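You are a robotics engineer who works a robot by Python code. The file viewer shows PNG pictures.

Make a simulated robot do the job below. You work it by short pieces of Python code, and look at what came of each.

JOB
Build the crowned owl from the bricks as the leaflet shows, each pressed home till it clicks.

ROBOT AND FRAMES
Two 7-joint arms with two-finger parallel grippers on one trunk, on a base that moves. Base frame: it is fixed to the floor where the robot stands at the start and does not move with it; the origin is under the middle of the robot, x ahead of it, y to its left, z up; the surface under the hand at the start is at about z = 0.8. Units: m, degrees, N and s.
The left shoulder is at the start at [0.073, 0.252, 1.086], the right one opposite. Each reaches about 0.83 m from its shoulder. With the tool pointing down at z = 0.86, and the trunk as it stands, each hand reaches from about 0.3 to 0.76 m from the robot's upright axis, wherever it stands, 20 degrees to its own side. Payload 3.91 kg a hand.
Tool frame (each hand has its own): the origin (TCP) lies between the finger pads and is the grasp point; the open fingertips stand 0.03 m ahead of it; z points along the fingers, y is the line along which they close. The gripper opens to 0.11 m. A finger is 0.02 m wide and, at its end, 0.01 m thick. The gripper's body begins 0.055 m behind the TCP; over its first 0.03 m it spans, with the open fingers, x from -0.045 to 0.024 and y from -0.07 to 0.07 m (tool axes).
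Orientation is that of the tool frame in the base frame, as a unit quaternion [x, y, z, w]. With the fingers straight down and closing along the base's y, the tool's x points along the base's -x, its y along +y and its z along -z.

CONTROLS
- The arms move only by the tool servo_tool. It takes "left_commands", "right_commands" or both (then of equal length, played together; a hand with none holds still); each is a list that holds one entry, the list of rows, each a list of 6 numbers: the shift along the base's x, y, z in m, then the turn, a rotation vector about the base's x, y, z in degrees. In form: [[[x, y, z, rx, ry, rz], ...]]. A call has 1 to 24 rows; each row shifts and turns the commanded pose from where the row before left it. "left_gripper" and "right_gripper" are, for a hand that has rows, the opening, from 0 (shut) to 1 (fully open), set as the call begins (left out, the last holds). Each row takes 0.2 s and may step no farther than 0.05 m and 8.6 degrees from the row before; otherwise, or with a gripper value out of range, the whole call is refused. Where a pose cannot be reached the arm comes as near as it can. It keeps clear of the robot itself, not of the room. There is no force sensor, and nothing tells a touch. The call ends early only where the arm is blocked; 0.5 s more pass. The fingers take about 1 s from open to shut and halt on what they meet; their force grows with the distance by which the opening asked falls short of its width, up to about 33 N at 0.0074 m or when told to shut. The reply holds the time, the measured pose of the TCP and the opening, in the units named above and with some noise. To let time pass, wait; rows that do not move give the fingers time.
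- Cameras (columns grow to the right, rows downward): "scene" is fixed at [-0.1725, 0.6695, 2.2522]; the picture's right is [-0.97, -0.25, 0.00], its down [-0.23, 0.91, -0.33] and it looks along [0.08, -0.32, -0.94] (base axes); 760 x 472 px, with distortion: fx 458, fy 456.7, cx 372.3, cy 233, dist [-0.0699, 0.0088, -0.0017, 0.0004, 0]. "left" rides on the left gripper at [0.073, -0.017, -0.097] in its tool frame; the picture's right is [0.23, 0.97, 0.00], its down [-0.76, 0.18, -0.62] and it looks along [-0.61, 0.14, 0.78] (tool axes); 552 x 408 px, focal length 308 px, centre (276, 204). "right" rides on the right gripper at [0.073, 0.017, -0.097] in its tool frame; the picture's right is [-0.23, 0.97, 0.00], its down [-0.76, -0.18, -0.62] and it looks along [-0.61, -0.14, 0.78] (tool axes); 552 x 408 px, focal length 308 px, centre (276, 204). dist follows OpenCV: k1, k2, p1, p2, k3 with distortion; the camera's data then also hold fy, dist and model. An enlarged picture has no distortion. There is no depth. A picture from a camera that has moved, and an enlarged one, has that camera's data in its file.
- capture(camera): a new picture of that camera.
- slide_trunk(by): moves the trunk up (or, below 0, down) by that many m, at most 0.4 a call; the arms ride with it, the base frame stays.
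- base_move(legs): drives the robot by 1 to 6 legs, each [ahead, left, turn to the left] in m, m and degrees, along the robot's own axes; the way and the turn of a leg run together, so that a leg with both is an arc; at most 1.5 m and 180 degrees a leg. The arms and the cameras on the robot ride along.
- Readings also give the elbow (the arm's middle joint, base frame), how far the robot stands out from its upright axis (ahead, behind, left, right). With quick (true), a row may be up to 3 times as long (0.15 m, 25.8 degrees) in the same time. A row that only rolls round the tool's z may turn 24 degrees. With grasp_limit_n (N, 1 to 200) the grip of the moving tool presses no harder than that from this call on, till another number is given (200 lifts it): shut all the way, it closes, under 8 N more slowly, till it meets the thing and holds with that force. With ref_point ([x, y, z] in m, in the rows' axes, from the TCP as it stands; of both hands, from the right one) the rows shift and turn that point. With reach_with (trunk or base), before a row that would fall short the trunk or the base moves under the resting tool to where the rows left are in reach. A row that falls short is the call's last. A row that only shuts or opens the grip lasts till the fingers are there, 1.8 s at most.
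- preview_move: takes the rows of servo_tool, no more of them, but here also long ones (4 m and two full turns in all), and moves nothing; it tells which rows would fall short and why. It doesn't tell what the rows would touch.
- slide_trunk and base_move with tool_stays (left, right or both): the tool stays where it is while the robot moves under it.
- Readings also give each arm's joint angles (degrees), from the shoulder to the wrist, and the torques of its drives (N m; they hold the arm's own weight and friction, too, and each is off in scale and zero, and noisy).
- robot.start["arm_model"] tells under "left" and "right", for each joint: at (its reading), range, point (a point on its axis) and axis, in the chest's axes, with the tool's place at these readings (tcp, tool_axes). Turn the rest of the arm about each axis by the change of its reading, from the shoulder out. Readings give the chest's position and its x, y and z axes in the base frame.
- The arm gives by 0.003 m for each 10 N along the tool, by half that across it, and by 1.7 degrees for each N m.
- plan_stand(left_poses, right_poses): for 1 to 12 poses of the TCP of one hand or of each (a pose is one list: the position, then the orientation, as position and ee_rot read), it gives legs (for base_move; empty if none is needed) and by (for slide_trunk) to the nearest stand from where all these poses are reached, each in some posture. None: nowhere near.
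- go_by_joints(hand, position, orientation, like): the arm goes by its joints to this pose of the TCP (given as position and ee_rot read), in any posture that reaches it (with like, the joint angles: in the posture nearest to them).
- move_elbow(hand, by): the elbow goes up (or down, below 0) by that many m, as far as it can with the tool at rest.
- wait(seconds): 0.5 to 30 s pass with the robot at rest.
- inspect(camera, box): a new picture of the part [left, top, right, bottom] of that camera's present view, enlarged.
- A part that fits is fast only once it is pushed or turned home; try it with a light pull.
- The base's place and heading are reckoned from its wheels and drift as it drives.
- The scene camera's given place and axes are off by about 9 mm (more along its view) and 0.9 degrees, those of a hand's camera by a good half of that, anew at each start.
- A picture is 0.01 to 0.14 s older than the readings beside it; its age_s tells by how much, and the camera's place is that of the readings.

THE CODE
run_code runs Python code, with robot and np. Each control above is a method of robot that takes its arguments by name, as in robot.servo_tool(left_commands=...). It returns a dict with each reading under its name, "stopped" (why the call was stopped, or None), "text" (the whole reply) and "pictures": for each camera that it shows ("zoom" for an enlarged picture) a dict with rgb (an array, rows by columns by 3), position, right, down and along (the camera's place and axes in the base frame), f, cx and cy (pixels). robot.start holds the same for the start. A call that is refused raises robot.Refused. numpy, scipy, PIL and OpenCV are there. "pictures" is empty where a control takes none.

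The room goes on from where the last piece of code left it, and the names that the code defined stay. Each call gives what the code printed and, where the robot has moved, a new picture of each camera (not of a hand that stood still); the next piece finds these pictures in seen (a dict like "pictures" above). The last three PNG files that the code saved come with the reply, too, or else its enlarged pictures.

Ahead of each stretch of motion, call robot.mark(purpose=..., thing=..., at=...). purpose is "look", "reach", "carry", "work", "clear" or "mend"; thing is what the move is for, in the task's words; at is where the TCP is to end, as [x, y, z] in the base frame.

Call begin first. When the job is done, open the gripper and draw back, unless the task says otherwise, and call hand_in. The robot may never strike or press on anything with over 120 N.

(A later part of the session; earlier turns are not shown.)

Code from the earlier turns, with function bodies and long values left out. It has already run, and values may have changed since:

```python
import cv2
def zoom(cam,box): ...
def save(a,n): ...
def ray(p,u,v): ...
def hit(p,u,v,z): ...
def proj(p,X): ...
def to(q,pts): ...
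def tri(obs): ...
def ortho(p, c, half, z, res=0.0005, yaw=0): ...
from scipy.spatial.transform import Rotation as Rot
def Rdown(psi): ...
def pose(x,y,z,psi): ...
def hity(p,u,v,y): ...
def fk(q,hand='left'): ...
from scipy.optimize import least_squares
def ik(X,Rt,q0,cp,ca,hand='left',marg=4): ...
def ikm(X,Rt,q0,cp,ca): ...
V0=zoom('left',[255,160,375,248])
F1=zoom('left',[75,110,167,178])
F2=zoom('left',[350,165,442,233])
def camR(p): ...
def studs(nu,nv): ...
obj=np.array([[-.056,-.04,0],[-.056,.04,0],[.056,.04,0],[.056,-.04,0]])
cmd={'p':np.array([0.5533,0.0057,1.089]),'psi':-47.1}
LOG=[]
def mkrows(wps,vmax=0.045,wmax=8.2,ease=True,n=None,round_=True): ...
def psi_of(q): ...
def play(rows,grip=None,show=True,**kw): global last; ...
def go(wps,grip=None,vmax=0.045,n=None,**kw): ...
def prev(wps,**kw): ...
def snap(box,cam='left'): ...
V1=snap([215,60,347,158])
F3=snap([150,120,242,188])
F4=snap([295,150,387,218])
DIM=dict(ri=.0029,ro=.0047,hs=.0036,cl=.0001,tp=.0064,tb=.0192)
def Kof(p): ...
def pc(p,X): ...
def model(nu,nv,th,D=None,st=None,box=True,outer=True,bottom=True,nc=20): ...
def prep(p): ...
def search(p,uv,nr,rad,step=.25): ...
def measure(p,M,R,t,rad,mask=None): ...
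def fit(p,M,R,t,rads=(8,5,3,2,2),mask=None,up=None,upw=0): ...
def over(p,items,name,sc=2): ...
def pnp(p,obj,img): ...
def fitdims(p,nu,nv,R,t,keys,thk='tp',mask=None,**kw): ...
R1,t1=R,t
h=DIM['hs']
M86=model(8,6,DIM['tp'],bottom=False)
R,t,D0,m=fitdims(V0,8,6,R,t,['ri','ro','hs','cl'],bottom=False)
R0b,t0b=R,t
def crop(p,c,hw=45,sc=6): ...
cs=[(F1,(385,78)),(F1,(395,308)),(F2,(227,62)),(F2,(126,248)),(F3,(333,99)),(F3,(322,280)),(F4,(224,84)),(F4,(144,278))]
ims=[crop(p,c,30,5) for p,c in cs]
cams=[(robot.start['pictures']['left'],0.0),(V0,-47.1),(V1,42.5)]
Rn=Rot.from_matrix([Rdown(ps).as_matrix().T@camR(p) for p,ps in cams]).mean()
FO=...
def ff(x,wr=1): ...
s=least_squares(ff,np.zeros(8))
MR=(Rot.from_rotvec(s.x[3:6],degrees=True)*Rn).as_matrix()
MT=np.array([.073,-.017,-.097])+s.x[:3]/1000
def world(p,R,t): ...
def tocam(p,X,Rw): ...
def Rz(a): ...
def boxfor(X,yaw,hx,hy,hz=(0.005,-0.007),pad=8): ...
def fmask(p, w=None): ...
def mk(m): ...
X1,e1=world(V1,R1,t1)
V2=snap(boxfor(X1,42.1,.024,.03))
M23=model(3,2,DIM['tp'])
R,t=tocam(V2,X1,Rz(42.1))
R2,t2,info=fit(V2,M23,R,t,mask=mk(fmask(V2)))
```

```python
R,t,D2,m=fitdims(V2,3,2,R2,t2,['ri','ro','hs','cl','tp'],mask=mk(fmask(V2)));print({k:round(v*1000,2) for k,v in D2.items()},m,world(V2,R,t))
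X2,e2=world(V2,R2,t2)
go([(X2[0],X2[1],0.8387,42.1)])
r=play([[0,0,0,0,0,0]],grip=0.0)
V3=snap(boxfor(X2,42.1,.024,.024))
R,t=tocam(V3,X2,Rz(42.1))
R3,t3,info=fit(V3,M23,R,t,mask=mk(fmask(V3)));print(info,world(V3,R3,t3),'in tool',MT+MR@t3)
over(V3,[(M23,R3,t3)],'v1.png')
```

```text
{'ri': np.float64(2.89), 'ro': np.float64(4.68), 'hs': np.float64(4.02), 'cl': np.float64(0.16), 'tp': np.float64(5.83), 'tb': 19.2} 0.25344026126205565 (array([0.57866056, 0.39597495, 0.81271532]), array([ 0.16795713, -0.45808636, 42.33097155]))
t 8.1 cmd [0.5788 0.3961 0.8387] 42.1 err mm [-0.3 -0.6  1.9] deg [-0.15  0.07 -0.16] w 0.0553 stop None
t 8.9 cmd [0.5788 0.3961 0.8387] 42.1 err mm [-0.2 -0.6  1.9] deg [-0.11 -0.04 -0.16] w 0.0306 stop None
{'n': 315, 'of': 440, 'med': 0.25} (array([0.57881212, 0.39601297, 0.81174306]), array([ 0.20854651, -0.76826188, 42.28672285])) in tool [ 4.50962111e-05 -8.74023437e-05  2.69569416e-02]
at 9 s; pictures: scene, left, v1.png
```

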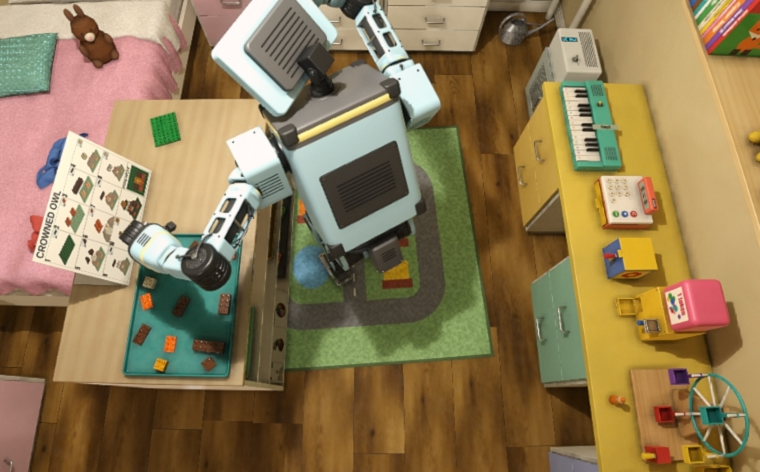

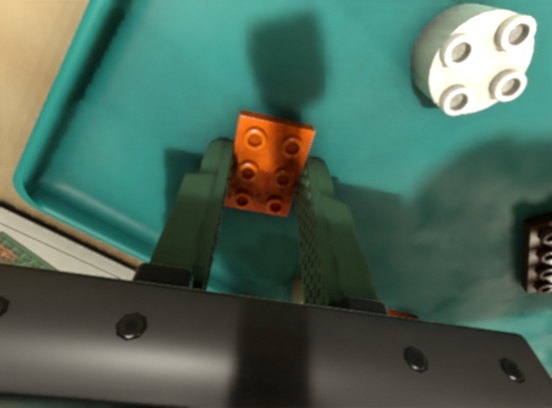

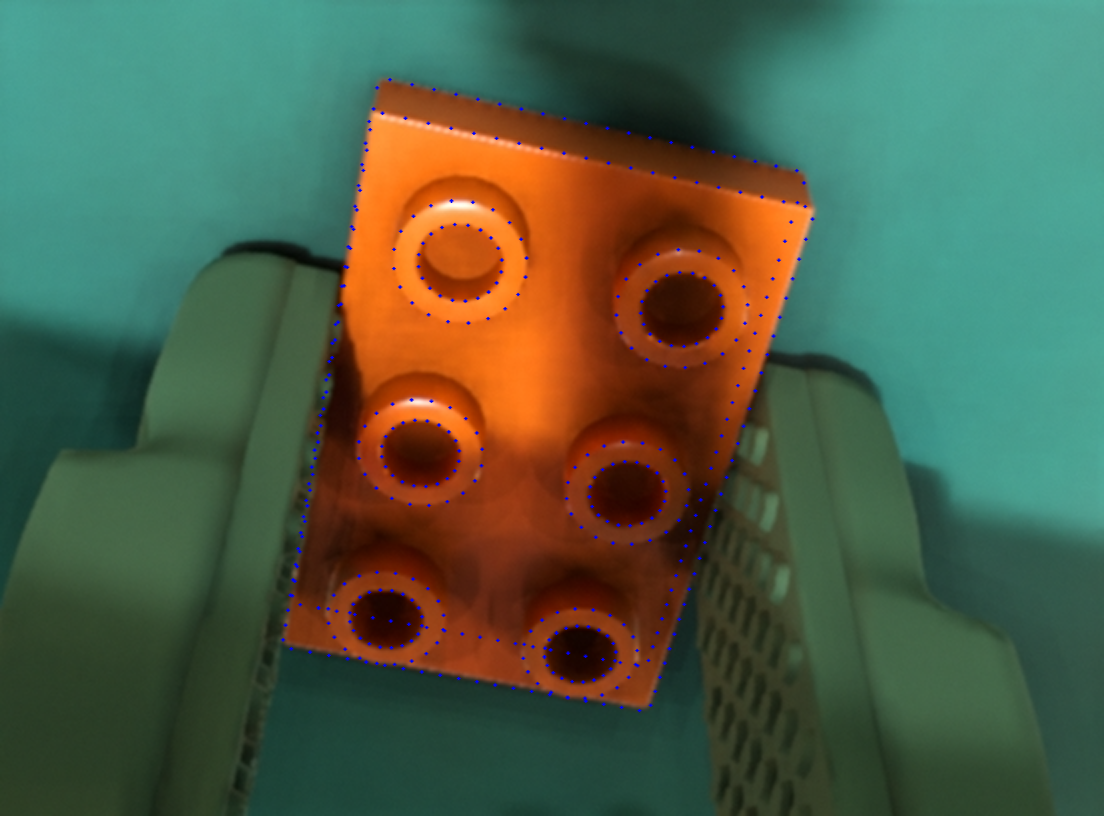

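```python
DIM.update(ri=.0029,ro=.00467,hs=.0040,cl=.00014,tp=.0060)
M23=model(3,2,DIM['tp'])
BP={'X':np.array([0.7823,-0.0712,0.8069]),'yaw':-57.62}
def bp(u,v,z=0): return BP['X']+Rz(BP['yaw'])@np.array([u,v,z])
tg=bp(.032,-.008,DIM['tp']+.027)
robot.mark(purpose='carry',thing='orange 2x3 plate (first foot)',at=[float(a) for a in tg])
go([(cmd['p'][0],cmd['p'][1],0.865,42.1)],vmax=0.02)
HB=[205,95,340,230]
V4=snap(HB)
R4,t4,info=fit(V4,M23,R3,t3,mask=mk(fmask(V4)));print(info,'in tool',MT+MR@t4,world(V4,R4,t4)[1])
wp=[(0.585,0.36,0.93,41),(0.62,0.08,0.94,37),(tg[0]-.02,tg[1]+.015,0.91,32.3),(tg[0],tg[1],0.858,32.2)]
prev(wp+[(tg[0],tg[1],0.83,32.2)])
```

```text
t 9.7 cmd [0.5788 0.3961 0.865 ] 42.1 err mm [ 0.1 -0.2  0.1] deg [-0.11 -0.04 -0.16] w 0.0306 stop None
{'n': 315, 'of': 440, 'med': 0.26} in tool [ 0.00024751 -0.00012761  0.02676463] [ 0.35404648 -0.45833357 42.34751264]
16 every row is in reach
at 10 s; pictures: scene, left, 055_zoom.png
```

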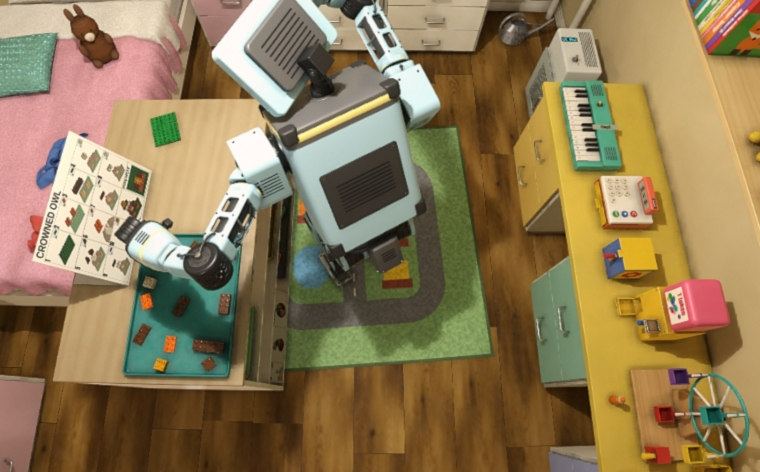

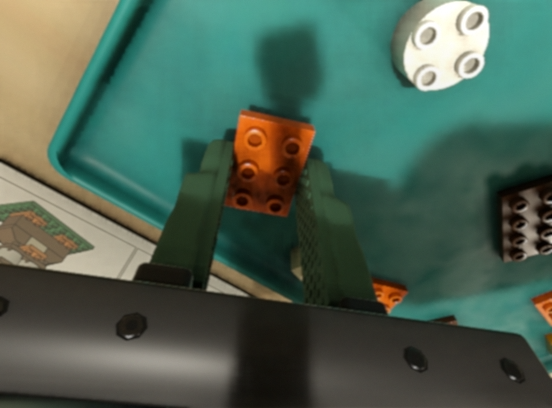

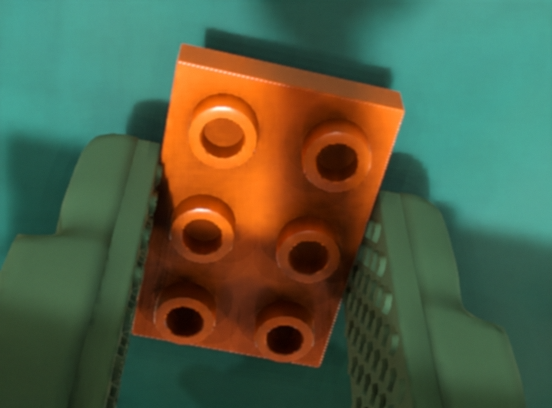

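```python
r=go(wp); print(r['text'])
```

```text
t 13.2 cmd [ 0.7927 -0.1025  0.858 ] 32.2 err mm [-0.1 -1.5  1.6] deg [-0.03  0.11  0.07] w 0.0306 stop None
time_s: 13.2
left_position: [0.7926, -0.104, 0.8596]
left_ee_rot: [-0.278, 0.961, 0.0, -0.001]
left_grip_width: 0.0306
left_joint angles: [98.8, 53.6, -59.9, 71.1, -106.1, 97.1, -87.4]
left_joint torques: [21.32, 3.91, 8.32, 2.19, 0.17, -0.12, -0.2]
left_elbow: [0.6149, 0.1483, 1.0171]
right_position: [0.3678, -0.2865, 1.1258]
right_ee_rot: [0.401, 0.916, 0.001, 0.0]
right_grip_width: 0.1098
right_joint angles: [138.2, 5.2, -70.7, 86.1, -72.7, 111.1, -92.8]
right_joint torques: [16.21, 4.91, 7.25, -0.91, -0.12, -0.02, -0.33]
right_elbow: [0.1338, -0.4471, 1.1985]
left joints allow a turn about the tool's z of: [80.0, -270.0]
trunk travel left (down, up): [-0.35, 0.164]
robot x, y, heading: [0.0514, 0.0124, -47.1]
stands out: [0.645, 0.306, 0.578, 0.321]
chest position: [0.0931, -0.0294, 1.0967]
chest axes: [[0.5844, -0.6308, -0.5104], [0.7336, 0.6796, 0.0], [0.3469, -0.3744, 0.8599]]
at 13 s; pictures: scene, left
```

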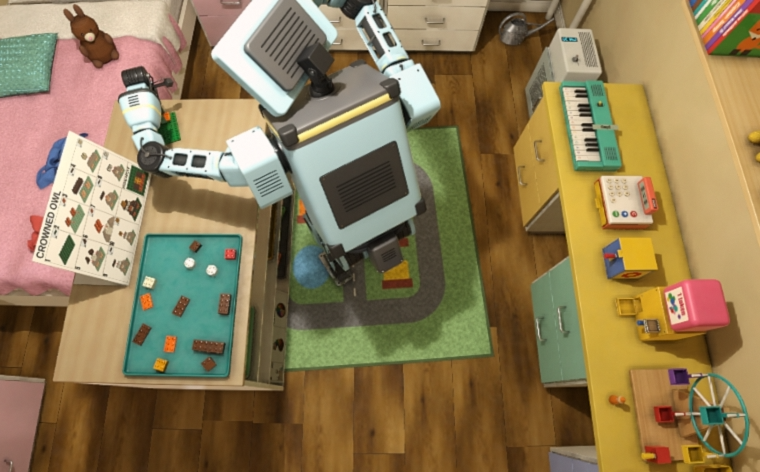

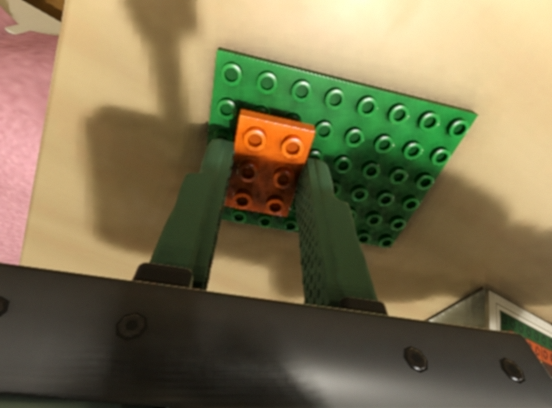

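```python
import glob
def mosaic(box,sc=4,cam='left'):
    l,t_,r_,b=box;W,H=int((r_-l)*sc),int((b-t_)*sc);tw,thh=552//sc,408//sc
    P={'f':307.7*sc,'cx':(276-l)*sc,'cy':(204-t_)*sc,'cmd':(cmd['p'].copy(),cmd['psi']),'w':last['left_grip_width'],'t':last['time_s'],'read':(np.array(last['left_position']),np.array(last['left_ee_rot']))}
    acc=np.zeros((H,W,3));wt=np.zeros((H,W,1))
    nx=int(np.ceil(max(r_-l-4,1)/(tw-4)));ny=int(np.ceil(max(b-t_-4,1)/(thh-4)))
    for x in (np.linspace(l,r_-tw,nx) if nx>1 else [(l+r_-tw)/2]):
        for y in (np.linspace(t_,b-thh,ny) if ny>1 else [(t_+b-thh)/2]):
            x0=int(np.clip(round(x),0,552-tw));y0=int(np.clip(round(y),0,408-thh))
            q=zoom(cam,[x0,y0,x0+tw,y0+thh]);k=P['f']/q['f']
            A=np.array([[k,0,P['cx']-.5-k*(q['cx']-.5)],[0,k,P['cy']-.5-k*(q['cy']-.5)]])
            hh,ww=q['rgb'].shape[:2];m=np.minimum.outer(np.minimum(np.arange(hh)+.5,hh-.5-np.arange(hh)),np.minimum(np.arange(ww)+.5,ww-.5-np.arange(ww))).clip(0,16).astype(np.float32)
            m=cv2.warpAffine(m,A,(W,H))[...,None];acc+=cv2.warpAffine(q['rgb'],A,(W,H),flags=cv2.INTER_CUBIC,borderMode=cv2.BORDER_REPLICATE)*m;wt+=m
    P['rgb']=(acc/np.maximum(wt,1e-6)).round().clip(0,255).astype(np.uint8)
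    for k in ('position','right','down','along'): P[k]=q[k]
    return P
def bmask(p,m,R,t,nu,nv,th,grow=.0008):
    hx,hy=nu*.008+grow,nv*.008+grow
    C=np.array([[a*hx,b*hy,c] for a in(-1,1) for b in(-1,1) for c in(grow,-th-grow)]+[[a*(hx-.003),b*(hy-.003),DIM['hs']+grow] for a in(-1,1) for b in(-1,1)])
    m=m.copy();cv2.fillConvexPoly(m,cv2.convexHull(np.round(pc(p,C@R.T+t)).astype(np.int32)),1);return m
def coarse(p,M,R,t,mask,rng_=.004,st=.0004,zs=(0,)):
    # search over shifts in the model's plane for the best edge response
    g=prep(p)
    if 'gx' not in p:
        p['gx']=np.stack([cv2.Sobel(c,cv2.CV_64F,1,0)/8 for c in g],-1);p['gy']=np.stack([cv2.Sobel(c,cv2.CV_64F,0,1)/8 for c in g],-1)
    P,Tn,kind=M;k=kind<6;P=P[k];Tn=Tn[k];X=P@R.T+t;uv=pc(p,X);d=pc(p,X+1e-4*Tn@R.T)-uv;d/=np.linalg.norm(d,axis=1)[:,None]
    H,W=p['rgb'].shape[:2];ok=(uv[:,0]>3)&(uv[:,0]<W-4)&(uv[:,1]>3)&(uv[:,1]<H-4)
    if mask is not None: ok&=mask(uv,P,kind[k])
    X=X[ok];d=d[ok];best=(-1,None)
    for dz in zs:
      for a in np.arange(-rng_,rng_+1e-9,st):
        for b in np.arange(-rng_,rng_+1e-9,st):
            o=R@np.array([a,b,dz]);u=pc(p,X+o).round().astype(int);u[:,0]=u[:,0].clip(0,W-1);u[:,1]=u[:,1].clip(0,H-1)
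            s=np.sqrt(np.linalg.norm(-p['gx'][u[:,1],u[:,0]]*d[:,1:2]+p['gy'][u[:,1],u[:,0]]*d[:,0:1],axis=1)).mean()
            if s>best[0]: best=(s,o)
    return t+best[1]
M86=model(8,6,DIM['tp'],bottom=False)
W1=mosaic([200,40,485,255])
fm=fmask(W1)
Rh,th_,info=fit(W1,M23,R4,t4,rads=(3,2,2),mask=mk(fm));print(info,'held in tool',MT+MR@th_,world(W1,Rh,th_))
m2=bmask(W1,fm,Rh,th_,3,2,DIM['tp'])
Rb,tb=tocam(W1,BP['X'],Rz(BP['yaw']))
tb=coarse(W1,M86,Rb,tb,mk(m2),zs=(-.003,-.0015,0,.0015))
Rb,tb,info=fit(W1,M86,Rb,tb,rads=(5,4,3,2,2),mask=mk(m2));print(info,world(W1,Rb,tb))
print('held rel base',(Rb.T@(th_-tb)*1000).round(2),Rot.from_matrix(Rb.T@Rh).as_euler('xyz',degrees=True).round(2))
over(W1,[(M23,Rh,th_),(M86,Rb,tb)],'v1.png',sc=1);
```

```text
{'n': 316, 'of': 440, 'med': 0.48} held in tool [ 0.0002201  -0.00012921  0.02673108] (array([ 0.79256351, -0.10273536,  0.83126892]), array([ 1.05892266e-02, -3.69484337e-01,  3.23554204e+01]))
{'n': 1224, 'of': 2200, 'med': 0.27} (array([ 0.78198447, -0.07007594,  0.80590305]), array([ 4.81015218e-01,  3.04466305e-02, -5.76853369e+01]))
held rel base [33.24 -8.3  25.45] [-2.000e-02  1.100e-01  9.004e+01]
at 13 s; pictures: v1.png
```

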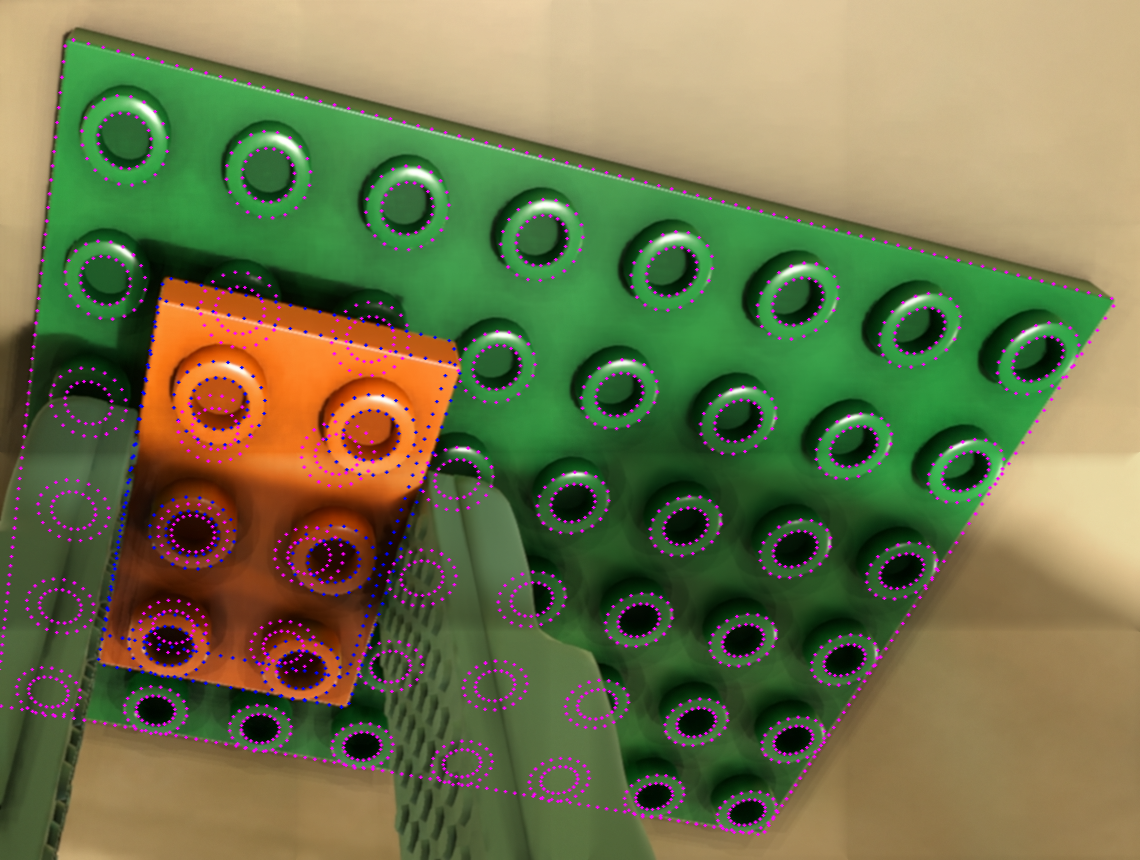

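```python
def ff2(x):
    r=ff(x);n=len(r)
    # level references: tilt found in the fits of flat parts
    Rm=(Rot.from_rotvec(x[3:6],degrees=True)*Rn).as_matrix()
    ex=[]
    for Rr in (R0b,R1,R2,Rb,Rb): ex+=list(np.degrees((Rm@Rr[:,2])[:2])/.2)
    return np.r_[r,ex]
s=least_squares(ff2,np.zeros(8));print(s.x.round(2),s.fun.round(1))
MR=(Rot.from_rotvec(s.x[3:6],degrees=True)*Rn).as_matrix();MT=np.array([.073,-.017,-.097])+s.x[:3]/1000
for a in ((V1,R1,t1),(V2,R2,t2),(V0,R0b,t0b),(W1,Rb,tb),(W1,Rh,th_)): X,e=world(*a);print(X.round(4),e.round(2))
print('held',MT+MR@th_)
def mosaic(box,sc=4,cam='left'):
    l,t_,r_,b=box;W,H=int((r_-l)*sc),int((b-t_)*sc);tw,thh=552//sc,408//sc
    P={'f':307.7*sc,'cx':(276-l)*sc,'cy':(204-t_)*sc,'cmd':(cmd['p'].copy(),cmd['psi']),'w':last['left_grip_width'],'t':last['time_s'],'read':(np.array(last['left_position']),np.array(last['left_ee_rot']))}
    def warp(q,im,**kw):
        k=P['f']/q['f'];A=np.array([[k,0,P['cx']-.5-k*(q['cx']-.5)],[0,k,P['cy']-.5-k*(q['cy']-.5)]]);return cv2.warpAffine(im,A,(W,H),**kw)
    full=robot.capture(camera=cam)['pictures'][cam];ref=warp(full,full['rgb'].astype(np.float32),borderMode=cv2.BORDER_REPLICATE)
    acc=np.zeros((H,W,3));wt=np.zeros((H,W,1))
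    nx=int(np.ceil(max(r_-l-4,1)/(tw-4)));ny=int(np.ceil(max(b-t_-4,1)/(thh-4)))
    for x in (np.linspace(l,r_-tw,nx) if nx>1 else [(l+r_-tw)/2]):
        for y in (np.linspace(t_,b-thh,ny) if ny>1 else [(t_+b-thh)/2]):
            x0=int(np.clip(round(x),0,552-tw));y0=int(np.clip(round(y),0,408-thh))
            q=zoom(cam,[x0,y0,x0+tw,y0+thh])
            hh,ww=q['rgb'].shape[:2];m=np.minimum.outer(np.minimum(np.arange(hh)+.5,hh-.5-np.arange(hh)),np.minimum(np.arange(ww)+.5,ww-.5-np.arange(ww))).clip(0,16).astype(np.float32)
            m=warp(q,m)[...,None];im=warp(q,q['rgb'].astype(np.float32),flags=cv2.INTER_CUBIC,borderMode=cv2.BORDER_REPLICATE)
            ins=(m>0).astype(np.float32);bl=lambda a:cv2.blur(cv2.blur(a,(81,81)),(81,81))
            gain=(bl(ref.mean(-1)*ins[...,0])+1e-3)/(bl(im.mean(-1)*ins[...,0])+1e-3)
            acc+=im*gain[...,None]*m;wt+=m
    P['rgb']=(acc/np.maximum(wt,1e-6)).round().clip(0,255).astype(np.uint8)
    return P
def clean():
    for f_ in glob.glob('*_zoom.png'): pass
H={'M':M23,'R':Rh,'t':th_,'dim':(3,2,DIM['tp'])}
def setBP(p,R,t):
    X,e=world(p,R,t);BP['X']=X;BP['yaw']=e[2]
setBP(W1,Rb,tb)
def look(box=[200,40,485,255],held=True,co=True,extra=None,name='v1.png',hr=(4,3,2,2)):
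    global Wl,Rb,tb
    W=mosaic(box);Wl=W;m=fmask(W);items=[]
    if held:
        H['R'],H['t'],info=fit(W,H['M'],H['R'],H['t'],rads=hr,mask=mk(m));print('held',info,'in tool',((MT+MR@H['t'])*1000).round(2))
        m=bmask(W,m,H['R'],H['t'],*H['dim']);items.append((H['M'],H['R'],H['t']))
    Rb,tb=tocam(W,BP['X'],Rz(BP['yaw']))
    for (u,v,z,nu,nv,th) in PLACED: m=bmask(W,m,Rb,tb+Rb@np.array([u,v,z]),nu,nv,th,grow=.002)
    if co: tb=coarse(W,M86,Rb,tb,mk(m),rng_=.0032,zs=(-.0015,0,.0015))
    Rb,tb,info=fit(W,M86,Rb,tb,rads=(5,4,3,2,2),mask=mk(m));X,e=world(W,Rb,tb);print('base',info,X.round(4),e.round(2));setBP(W,Rb,tb)
    items.append((M86,Rb,tb));over(W,items,name,sc=1)
    if held:
        rel=Rb.T@(H['t']-tb);e=Rot.from_matrix(Rb.T@H['R']).as_euler('xyz',degrees=True);print('held rel base',(rel*1000).round(2),e.round(2));return rel,e
PLACED=[]
def shift(du,dv,dz,dpsi=0,vmax=.01,**kw):
    d=Rz(BP['yaw'])@np.array([du,dv,dz]);return go([tuple(cmd['p']+d)+(cmd['psi']+dpsi,)],vmax=vmax,**kw)
shift(-.00124,.0003,-.0138,-0.04)
rel,e=look()
```

```text
[ 0.7   3.74  5.13 -0.21  0.48 -0.14  1.08 -0.25] [ 0.3 -0.2  0.1 -0.2  0.1 -0.2  0.4  0.1 -0.3  0.2 -0.3  0.   0.3  0.5
 -0.4  1.  -0.3  0.1  0.7  1.  -0.3  0.1  0.1 -1.7 -0.5  1.4 -0.2  0.3
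  0.2  0.3  0.2]
[0.5787 0.3952 0.8128] [ 0.09  0.34 42.1 ]
[0.5788 0.3962 0.8125] [ 4.000e-02 -2.700e-01  4.224e+01]
[ 0.7808 -0.0702  0.8052] [-2.000e-02 -2.000e-02 -5.765e+01]
[ 0.7819 -0.0701  0.8058] [ 7.000e-02 -3.000e-02 -5.772e+01]
[ 0.7926 -0.1027  0.8312] [-0.05  0.05 32.32]
held [ 0.00016694 -0.00011145  0.02678129]
t 14.0 cmd [ 0.7923 -0.1013  0.8442] 32.16 err mm [-0.1 -1.1  0.6] deg [-0.03  0.11  0.11] w 0.0306 stop None
held {'n': 316, 'of': 440, 'med': 0.46} in tool [ 0.17 -0.12 26.78]
base {'n': 1199, 'of': 2200, 'med': 0.26} [ 0.7818 -0.0704  0.8063] [ 3.000e-02 -3.000e-02 -5.776e+01]
held rel base [31.82 -7.81 11.13] [-1.000e-02  8.000e-02  9.004e+01]
at 14 s; pictures: scene, left, v1.png
```

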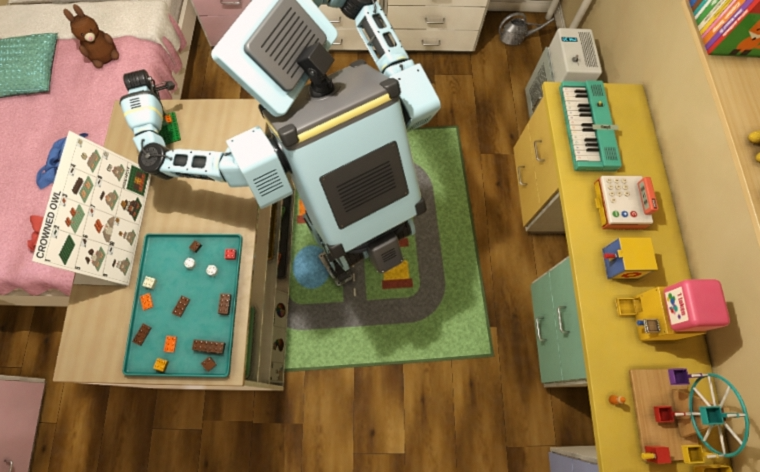

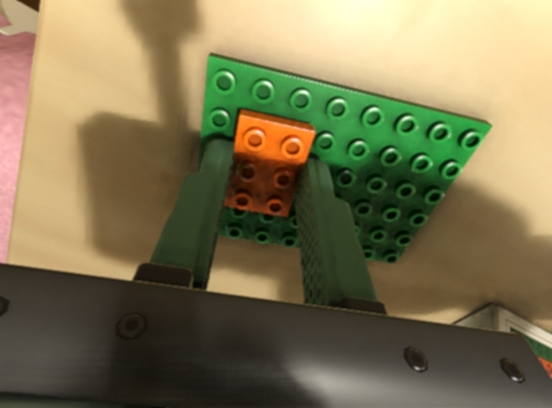

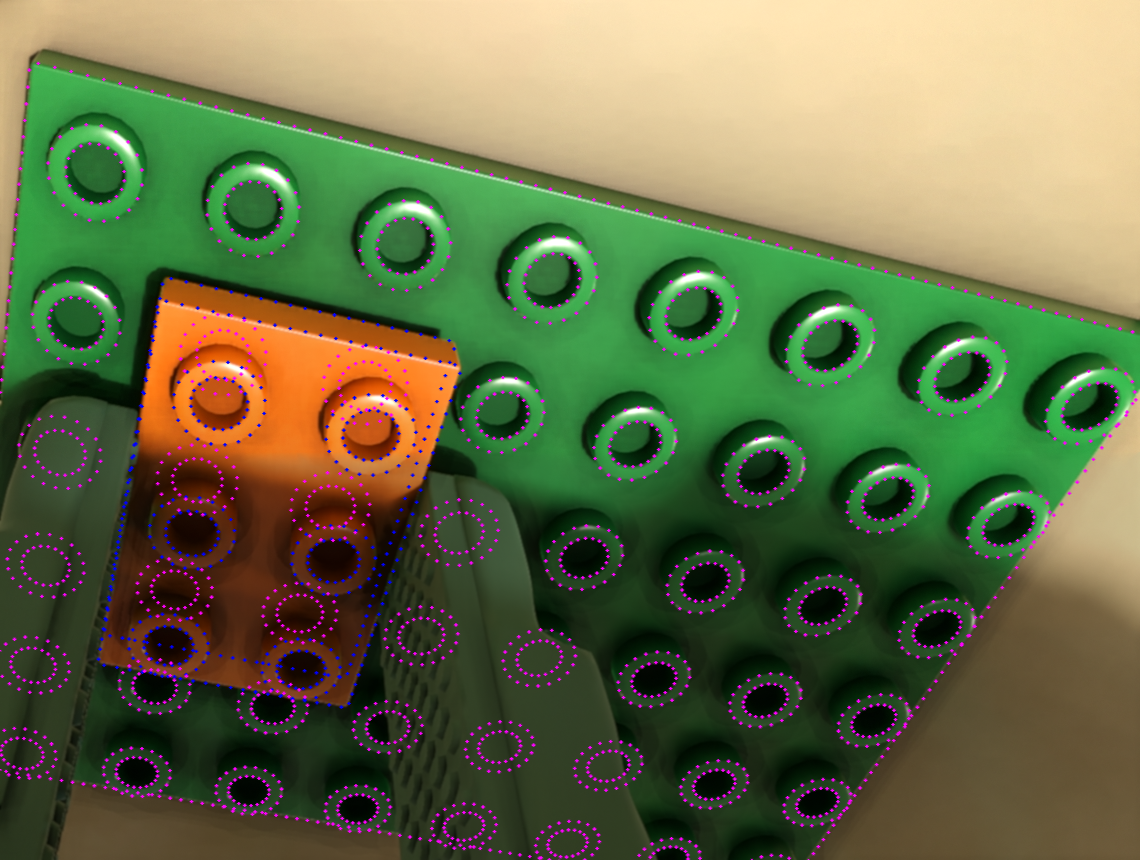

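```python
robot.mark(purpose='work',thing='orange 2x3 plate (first foot): press home',at=[float(a) for a in cmd['p']-[0,0,.005]])
print(last['left_joint torques'])
shift(.00015,-.00015,-.0055,vmax=.003)
print(last['left_joint torques'])
rel,e=look()
```

```text
[21.25, 4.04, 8.38, 1.71, 0.16, -0.19, -0.16]
t 14.7 cmd [ 0.7922 -0.1015  0.8387] 32.16 err mm [-1.  -1.3  3.2] deg [-0.11 -0.03  0.11] w 0.0306 stop None
[16.65, 3.01, 5.96, 0.32, 0.12, -0.38, -0.2]
held {'n': 316, 'of': 440, 'med': 0.38} in tool [ 0.18 -0.12 26.77]
base {'n': 724, 'of': 2200, 'med': 0.6} [ 0.7812 -0.0731  0.8047] [  0.11   0.08 -57.78]
held rel base [29.99 -6.    7.24] [-0.12  0.2  90.05]
at 15 s; pictures: scene, v1.png
```

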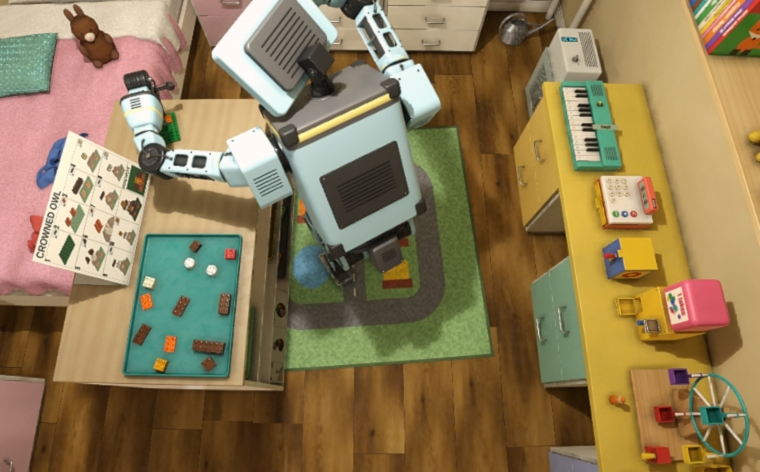

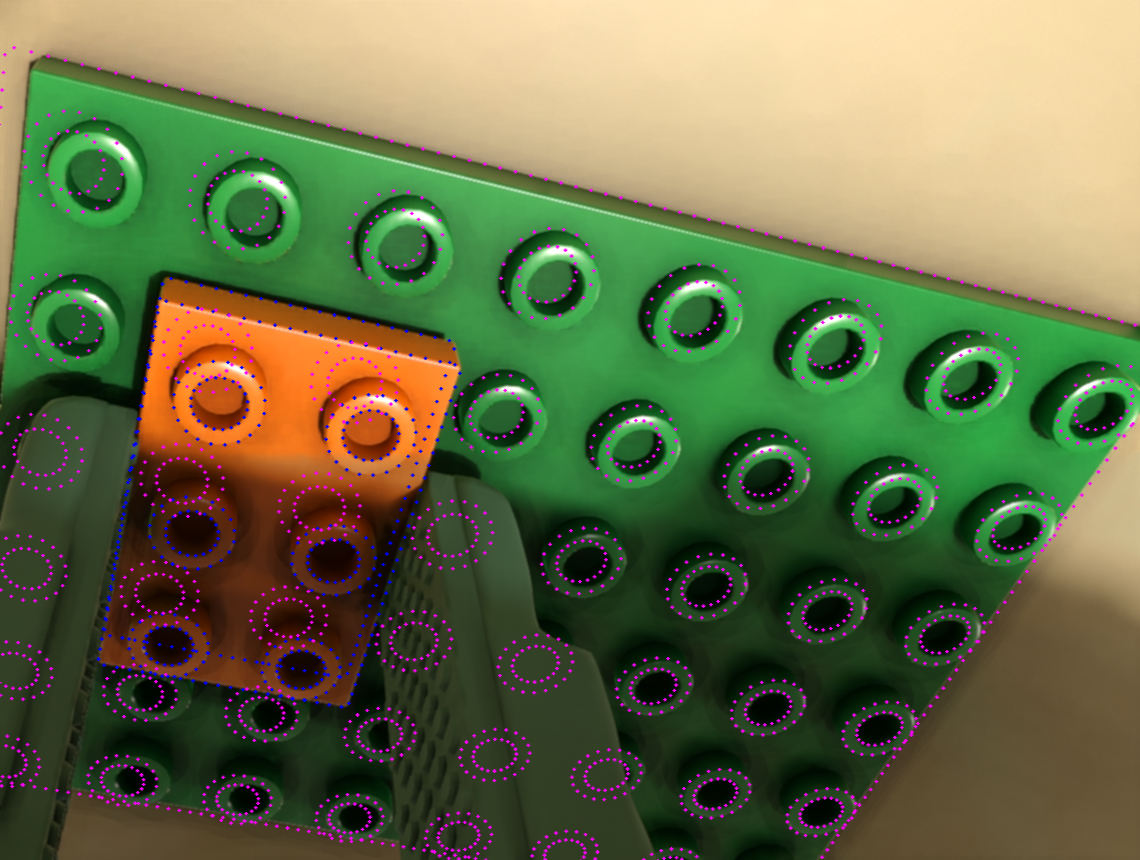

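```python
def PZ(p): return p['read'][0] if 'read' in p else p['cmd'][0]
def world(p,R,t):
    Rt=Rdown(p['cmd'][1]).as_matrix();X=PZ(p)+Rt@(MT+MR@t);return X,Rot.from_matrix(Rt@MR@R).as_euler('xyz',degrees=True)
def tocam(p,X,Rw):
    Rt=Rdown(p['cmd'][1]).as_matrix();return MR.T@Rt.T@Rw, MR.T@(Rt.T@(np.array(X)-PZ(p))-MT)
BP['X']=np.array([0.7818,-0.0704,0.8063])+np.array([-.1,-1.1,.6])/1000;BP['yaw']=-57.76
def look(box=[200,40,485,255],held=True,co=True,name='v1.png',hr=(4,3,2,2),W=None):
    global Wl,Rb,tb
    W=W or mosaic(box);Wl=W;m=fmask(W);items=[]
    if held:
        H['R'],H['t'],info=fit(W,H['M'],H['R'],H['t'],rads=hr,mask=mk(m));print('held',info,'in tool',((MT+MR@H['t'])*1000).round(2))
        m=bmask(W,m,H['R'],H['t'],*H['dim']);items.append((H['M'],H['R'],H['t']))
    Rb,tb=tocam(W,BP['X'],Rz(BP['yaw']))
    for (u,v,z,nu,nv,th) in PLACED: m=bmask(W,m,Rb,tb+Rb@np.array([u,v,z]),nu,nv,th,grow=.002)
    if co: tb=coarse(W,M86,Rb,tb,mk(m),rng_=.0028,zs=(-.002,-.001,0,.001,.002))
    Rb,tb,info=fit(W,M86,Rb,tb,rads=(5,4,3,2,2),mask=mk(m));X,e=world(W,Rb,tb);print('base',info,X.round(4),e.round(2))
    if info['med']<.42: setBP(W,Rb,tb)
    else: print('BASE FIT DOUBTFUL')
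    items.append((M86,Rb,tb));over(W,items,name,sc=1)
    if held:
        rel=Rb.T@(H['t']-tb);e=Rot.from_matrix(Rb.T@H['R']).as_euler('xyz',degrees=True);print('held rel base',(rel*1000).round(2),e.round(2));return rel,e
rel,e=look(W=Wl)
```

```text
held {'n': 316, 'of': 440, 'med': 0.47} in tool [ 0.18 -0.12 26.77]
base {'n': 1196, 'of': 2200, 'med': 0.26} [ 0.7809 -0.0716  0.8054] [-1.000e-02  9.000e-02 -5.776e+01]
held rel base [32.02 -8.09  9.76] [-1.300e-01  9.000e-02  9.003e+01]
at 15 s; pictures: v1.png
```

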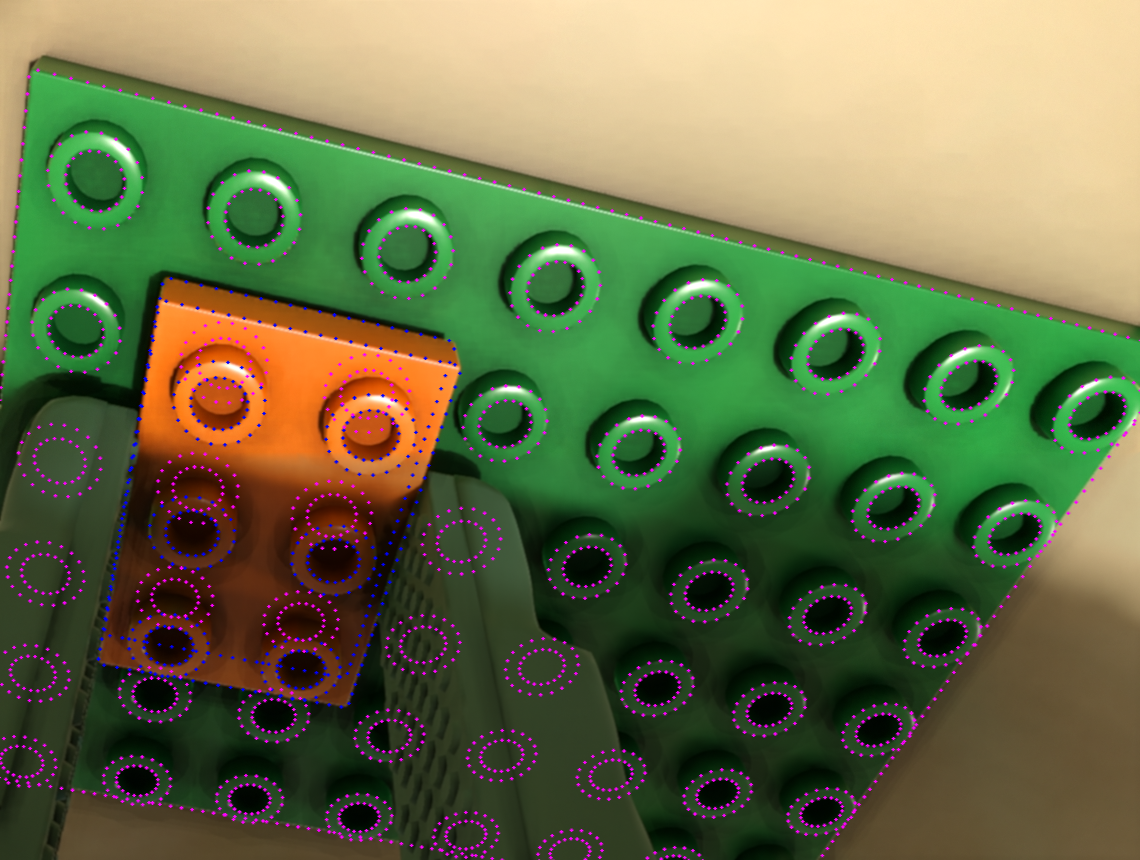

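```python
def jac(r):
    q=np.array(r['left_joint angles']);ca=np.array(r['chest axes']).T;p0,R0_,_=fk(q);J=[]
    for i in range(7):
        d=np.zeros(7);d[i]=.01;p,R,_=fk(q+d);J.append(np.r_[ca@(p-p0),ca@Rot.from_matrix(R@R0_.T).as_rotvec()]/np.radians(.01))
    return np.array(J).T
def force(r,r0):
    J=jac(r)[:3];dt=np.array(r['left_joint torques'])-np.array(r0['left_joint torques']);w=1/np.array([.5,.5,.3,.3,.1,.1,.1])
    return -np.linalg.lstsq(J.T*w[:,None],dt*w,rcond=None)[0]
ref=LOG[-2][2];print(force(last,ref).round(1))
shift(0,0,-.004,vmax=.003);print(force(last,ref).round(1))
rel,e=look()
```

```text
[-1.   0.7  9.4]
t 15.2 cmd [ 0.7922 -0.1015  0.8347] 32.16 err mm [-1.  -1.3  6.9] deg [-0.3  -0.21  0.14] w 0.0306 stop None
[-0.9  1.2 15.2]
held {'n': 314, 'of': 440, 'med': 0.34} in tool [ 0.17 -0.11 26.79]
base {'n': 1192, 'of': 2200, 'med': 0.26} [ 0.7809 -0.0716  0.8055] [-3.000e-02  2.000e-01 -5.777e+01]
held rel base [32.01 -8.09  9.42] [-2.200e-01  6.000e-02  9.005e+01]
at 15 s; pictures: scene, v1.png
```

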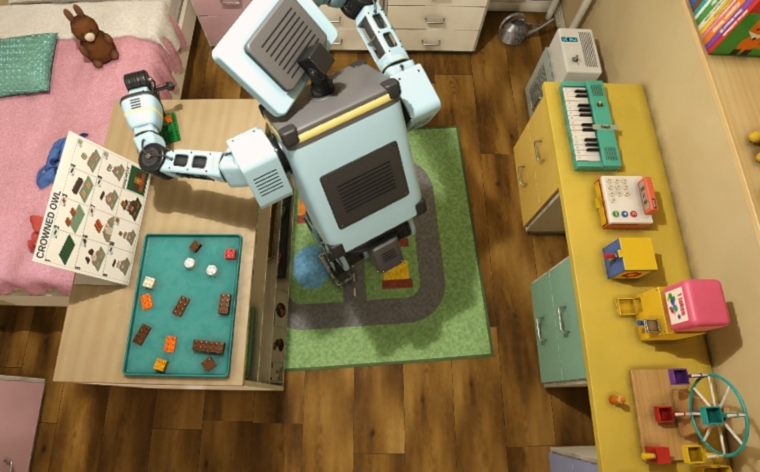

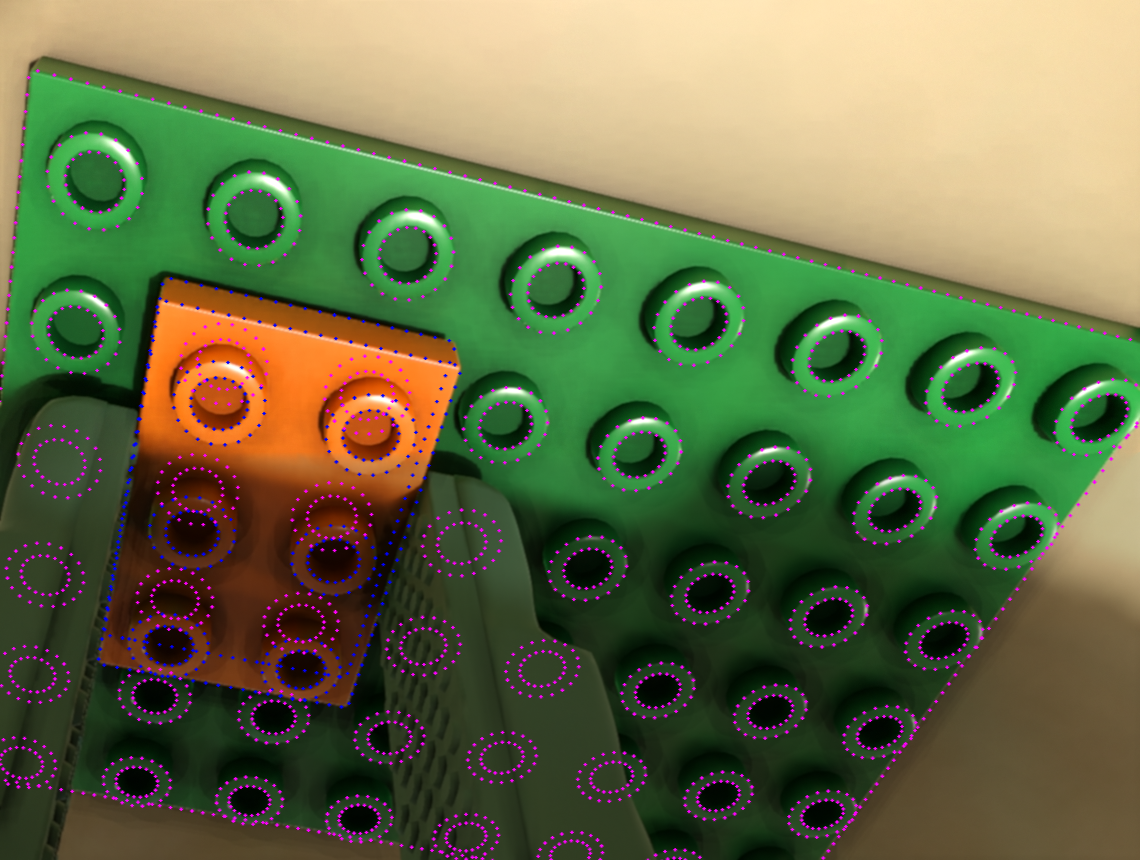

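```python
shift(0,0,-.004,vmax=.003);print(force(last,ref).round(1))
rel,e=look()
```

```text
t 15.9 cmd [ 0.7922 -0.1015  0.8307] 32.16 err mm [-1.2 -0.1  9.5] deg [-0.03  0.11 -0.  ] w 0.0306 stop None
[-2.2  1.7 18.5]
held {'n': 312, 'of': 440, 'med': 0.26} in tool [ 0.11 -0.11 26.87]
base {'n': 1198, 'of': 2200, 'med': 0.26} [ 0.7807 -0.0704  0.8064] [-1.000e-02 -2.000e-02 -5.778e+01]
held rel base [32.02 -8.02  6.93] [-0.000e+00 -1.000e-02  9.005e+01]
at 16 s; pictures: scene, v1.png
```

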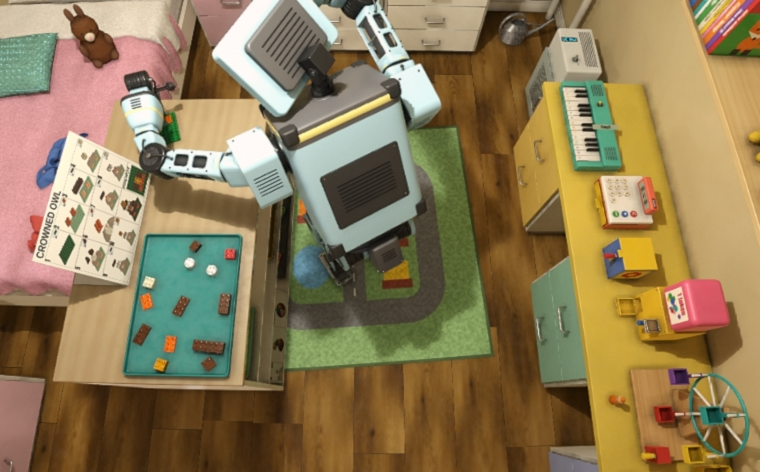

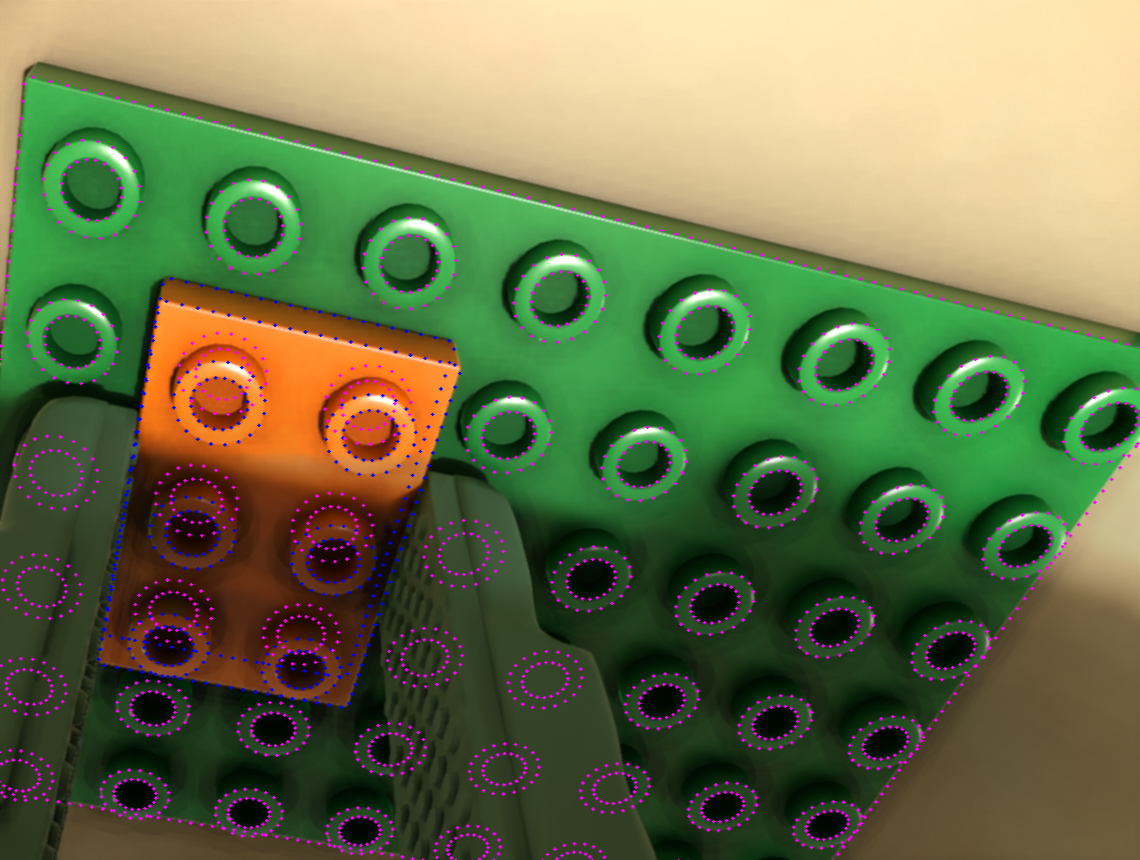

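```python
robot.mark(purpose='work',thing='orange 2x3 plate (first foot): light pull',at=[float(a) for a in cmd['p']+[0,0,.0112]])
shift(0,0,.0112,vmax=.005);print(force(last,ref).round(1))
rel,e=look()
```

```text
t 16.9 cmd [ 0.7922 -0.1015  0.8419] 32.16 err mm [-0.5 -1.5  1.8] deg [-0.03  0.11 -0.  ] w 0.0306 stop None
[ 0.5 -1.  -2.6]
held {'n': 311, 'of': 440, 'med': 0.27} in tool [ 0.09 -0.11 26.91]
base {'n': 1198, 'of': 2200, 'med': 0.26} [ 0.7814 -0.0718  0.8098] [ 3.000e-02 -4.000e-02 -5.777e+01]
held rel base [32.03 -8.01  6.96] [4.000e-02 2.000e-02 9.005e+01]
at 17 s; pictures: scene, v1.png
```

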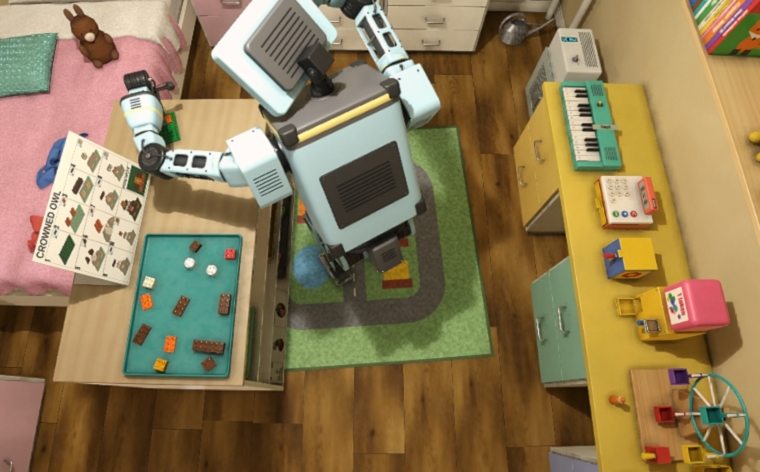

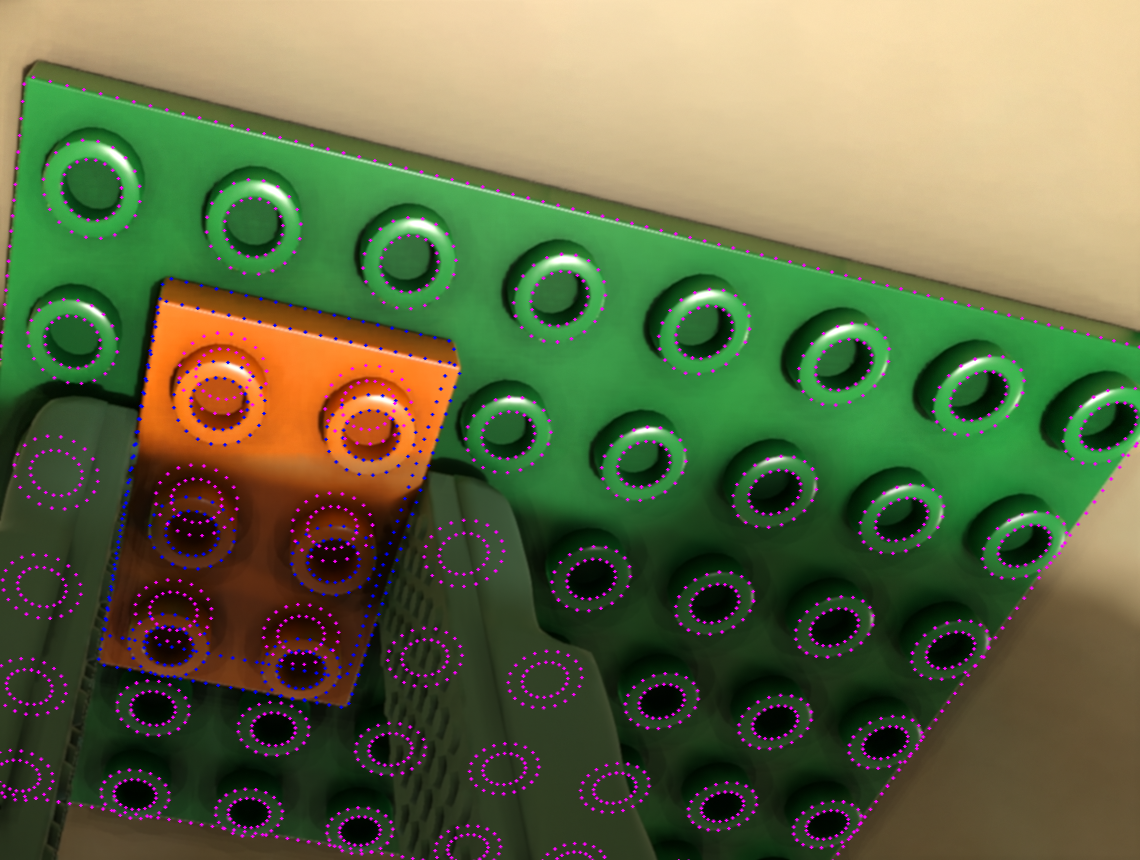

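```python
shift(0,0,-.0035,vmax=.003)
r=play([[0,0,0,0,0,0]],grip=0.37)
BP['X'][2]=0.806
rel,e=look()
```

```text
t 17.4 cmd [ 0.7922 -0.1015  0.8384] 32.16 err mm [0.5 0.  2.6] deg [-0.03  0.11 -0.  ] w 0.0306 stop None
t 18.0 cmd [ 0.7922 -0.1015  0.8384] 32.16 err mm [ 0.4 -0.2  2.6] deg [-0.03  0.11 -0.  ] w 0.0408 stop None
held {'n': 359, 'of': 440, 'med': 0.26} in tool [ 0.03  0.18 26.83]
base {'n': 1226, 'of': 2200, 'med': 0.26} [ 0.7822 -0.0702  0.8071] [-1.000e-02 -3.000e-02 -5.778e+01]
held rel base [32.04 -8.05  7.02] [0.000e+00 7.000e-02 9.004e+01]
at 18 s; pictures: scene, left, v1.png
```

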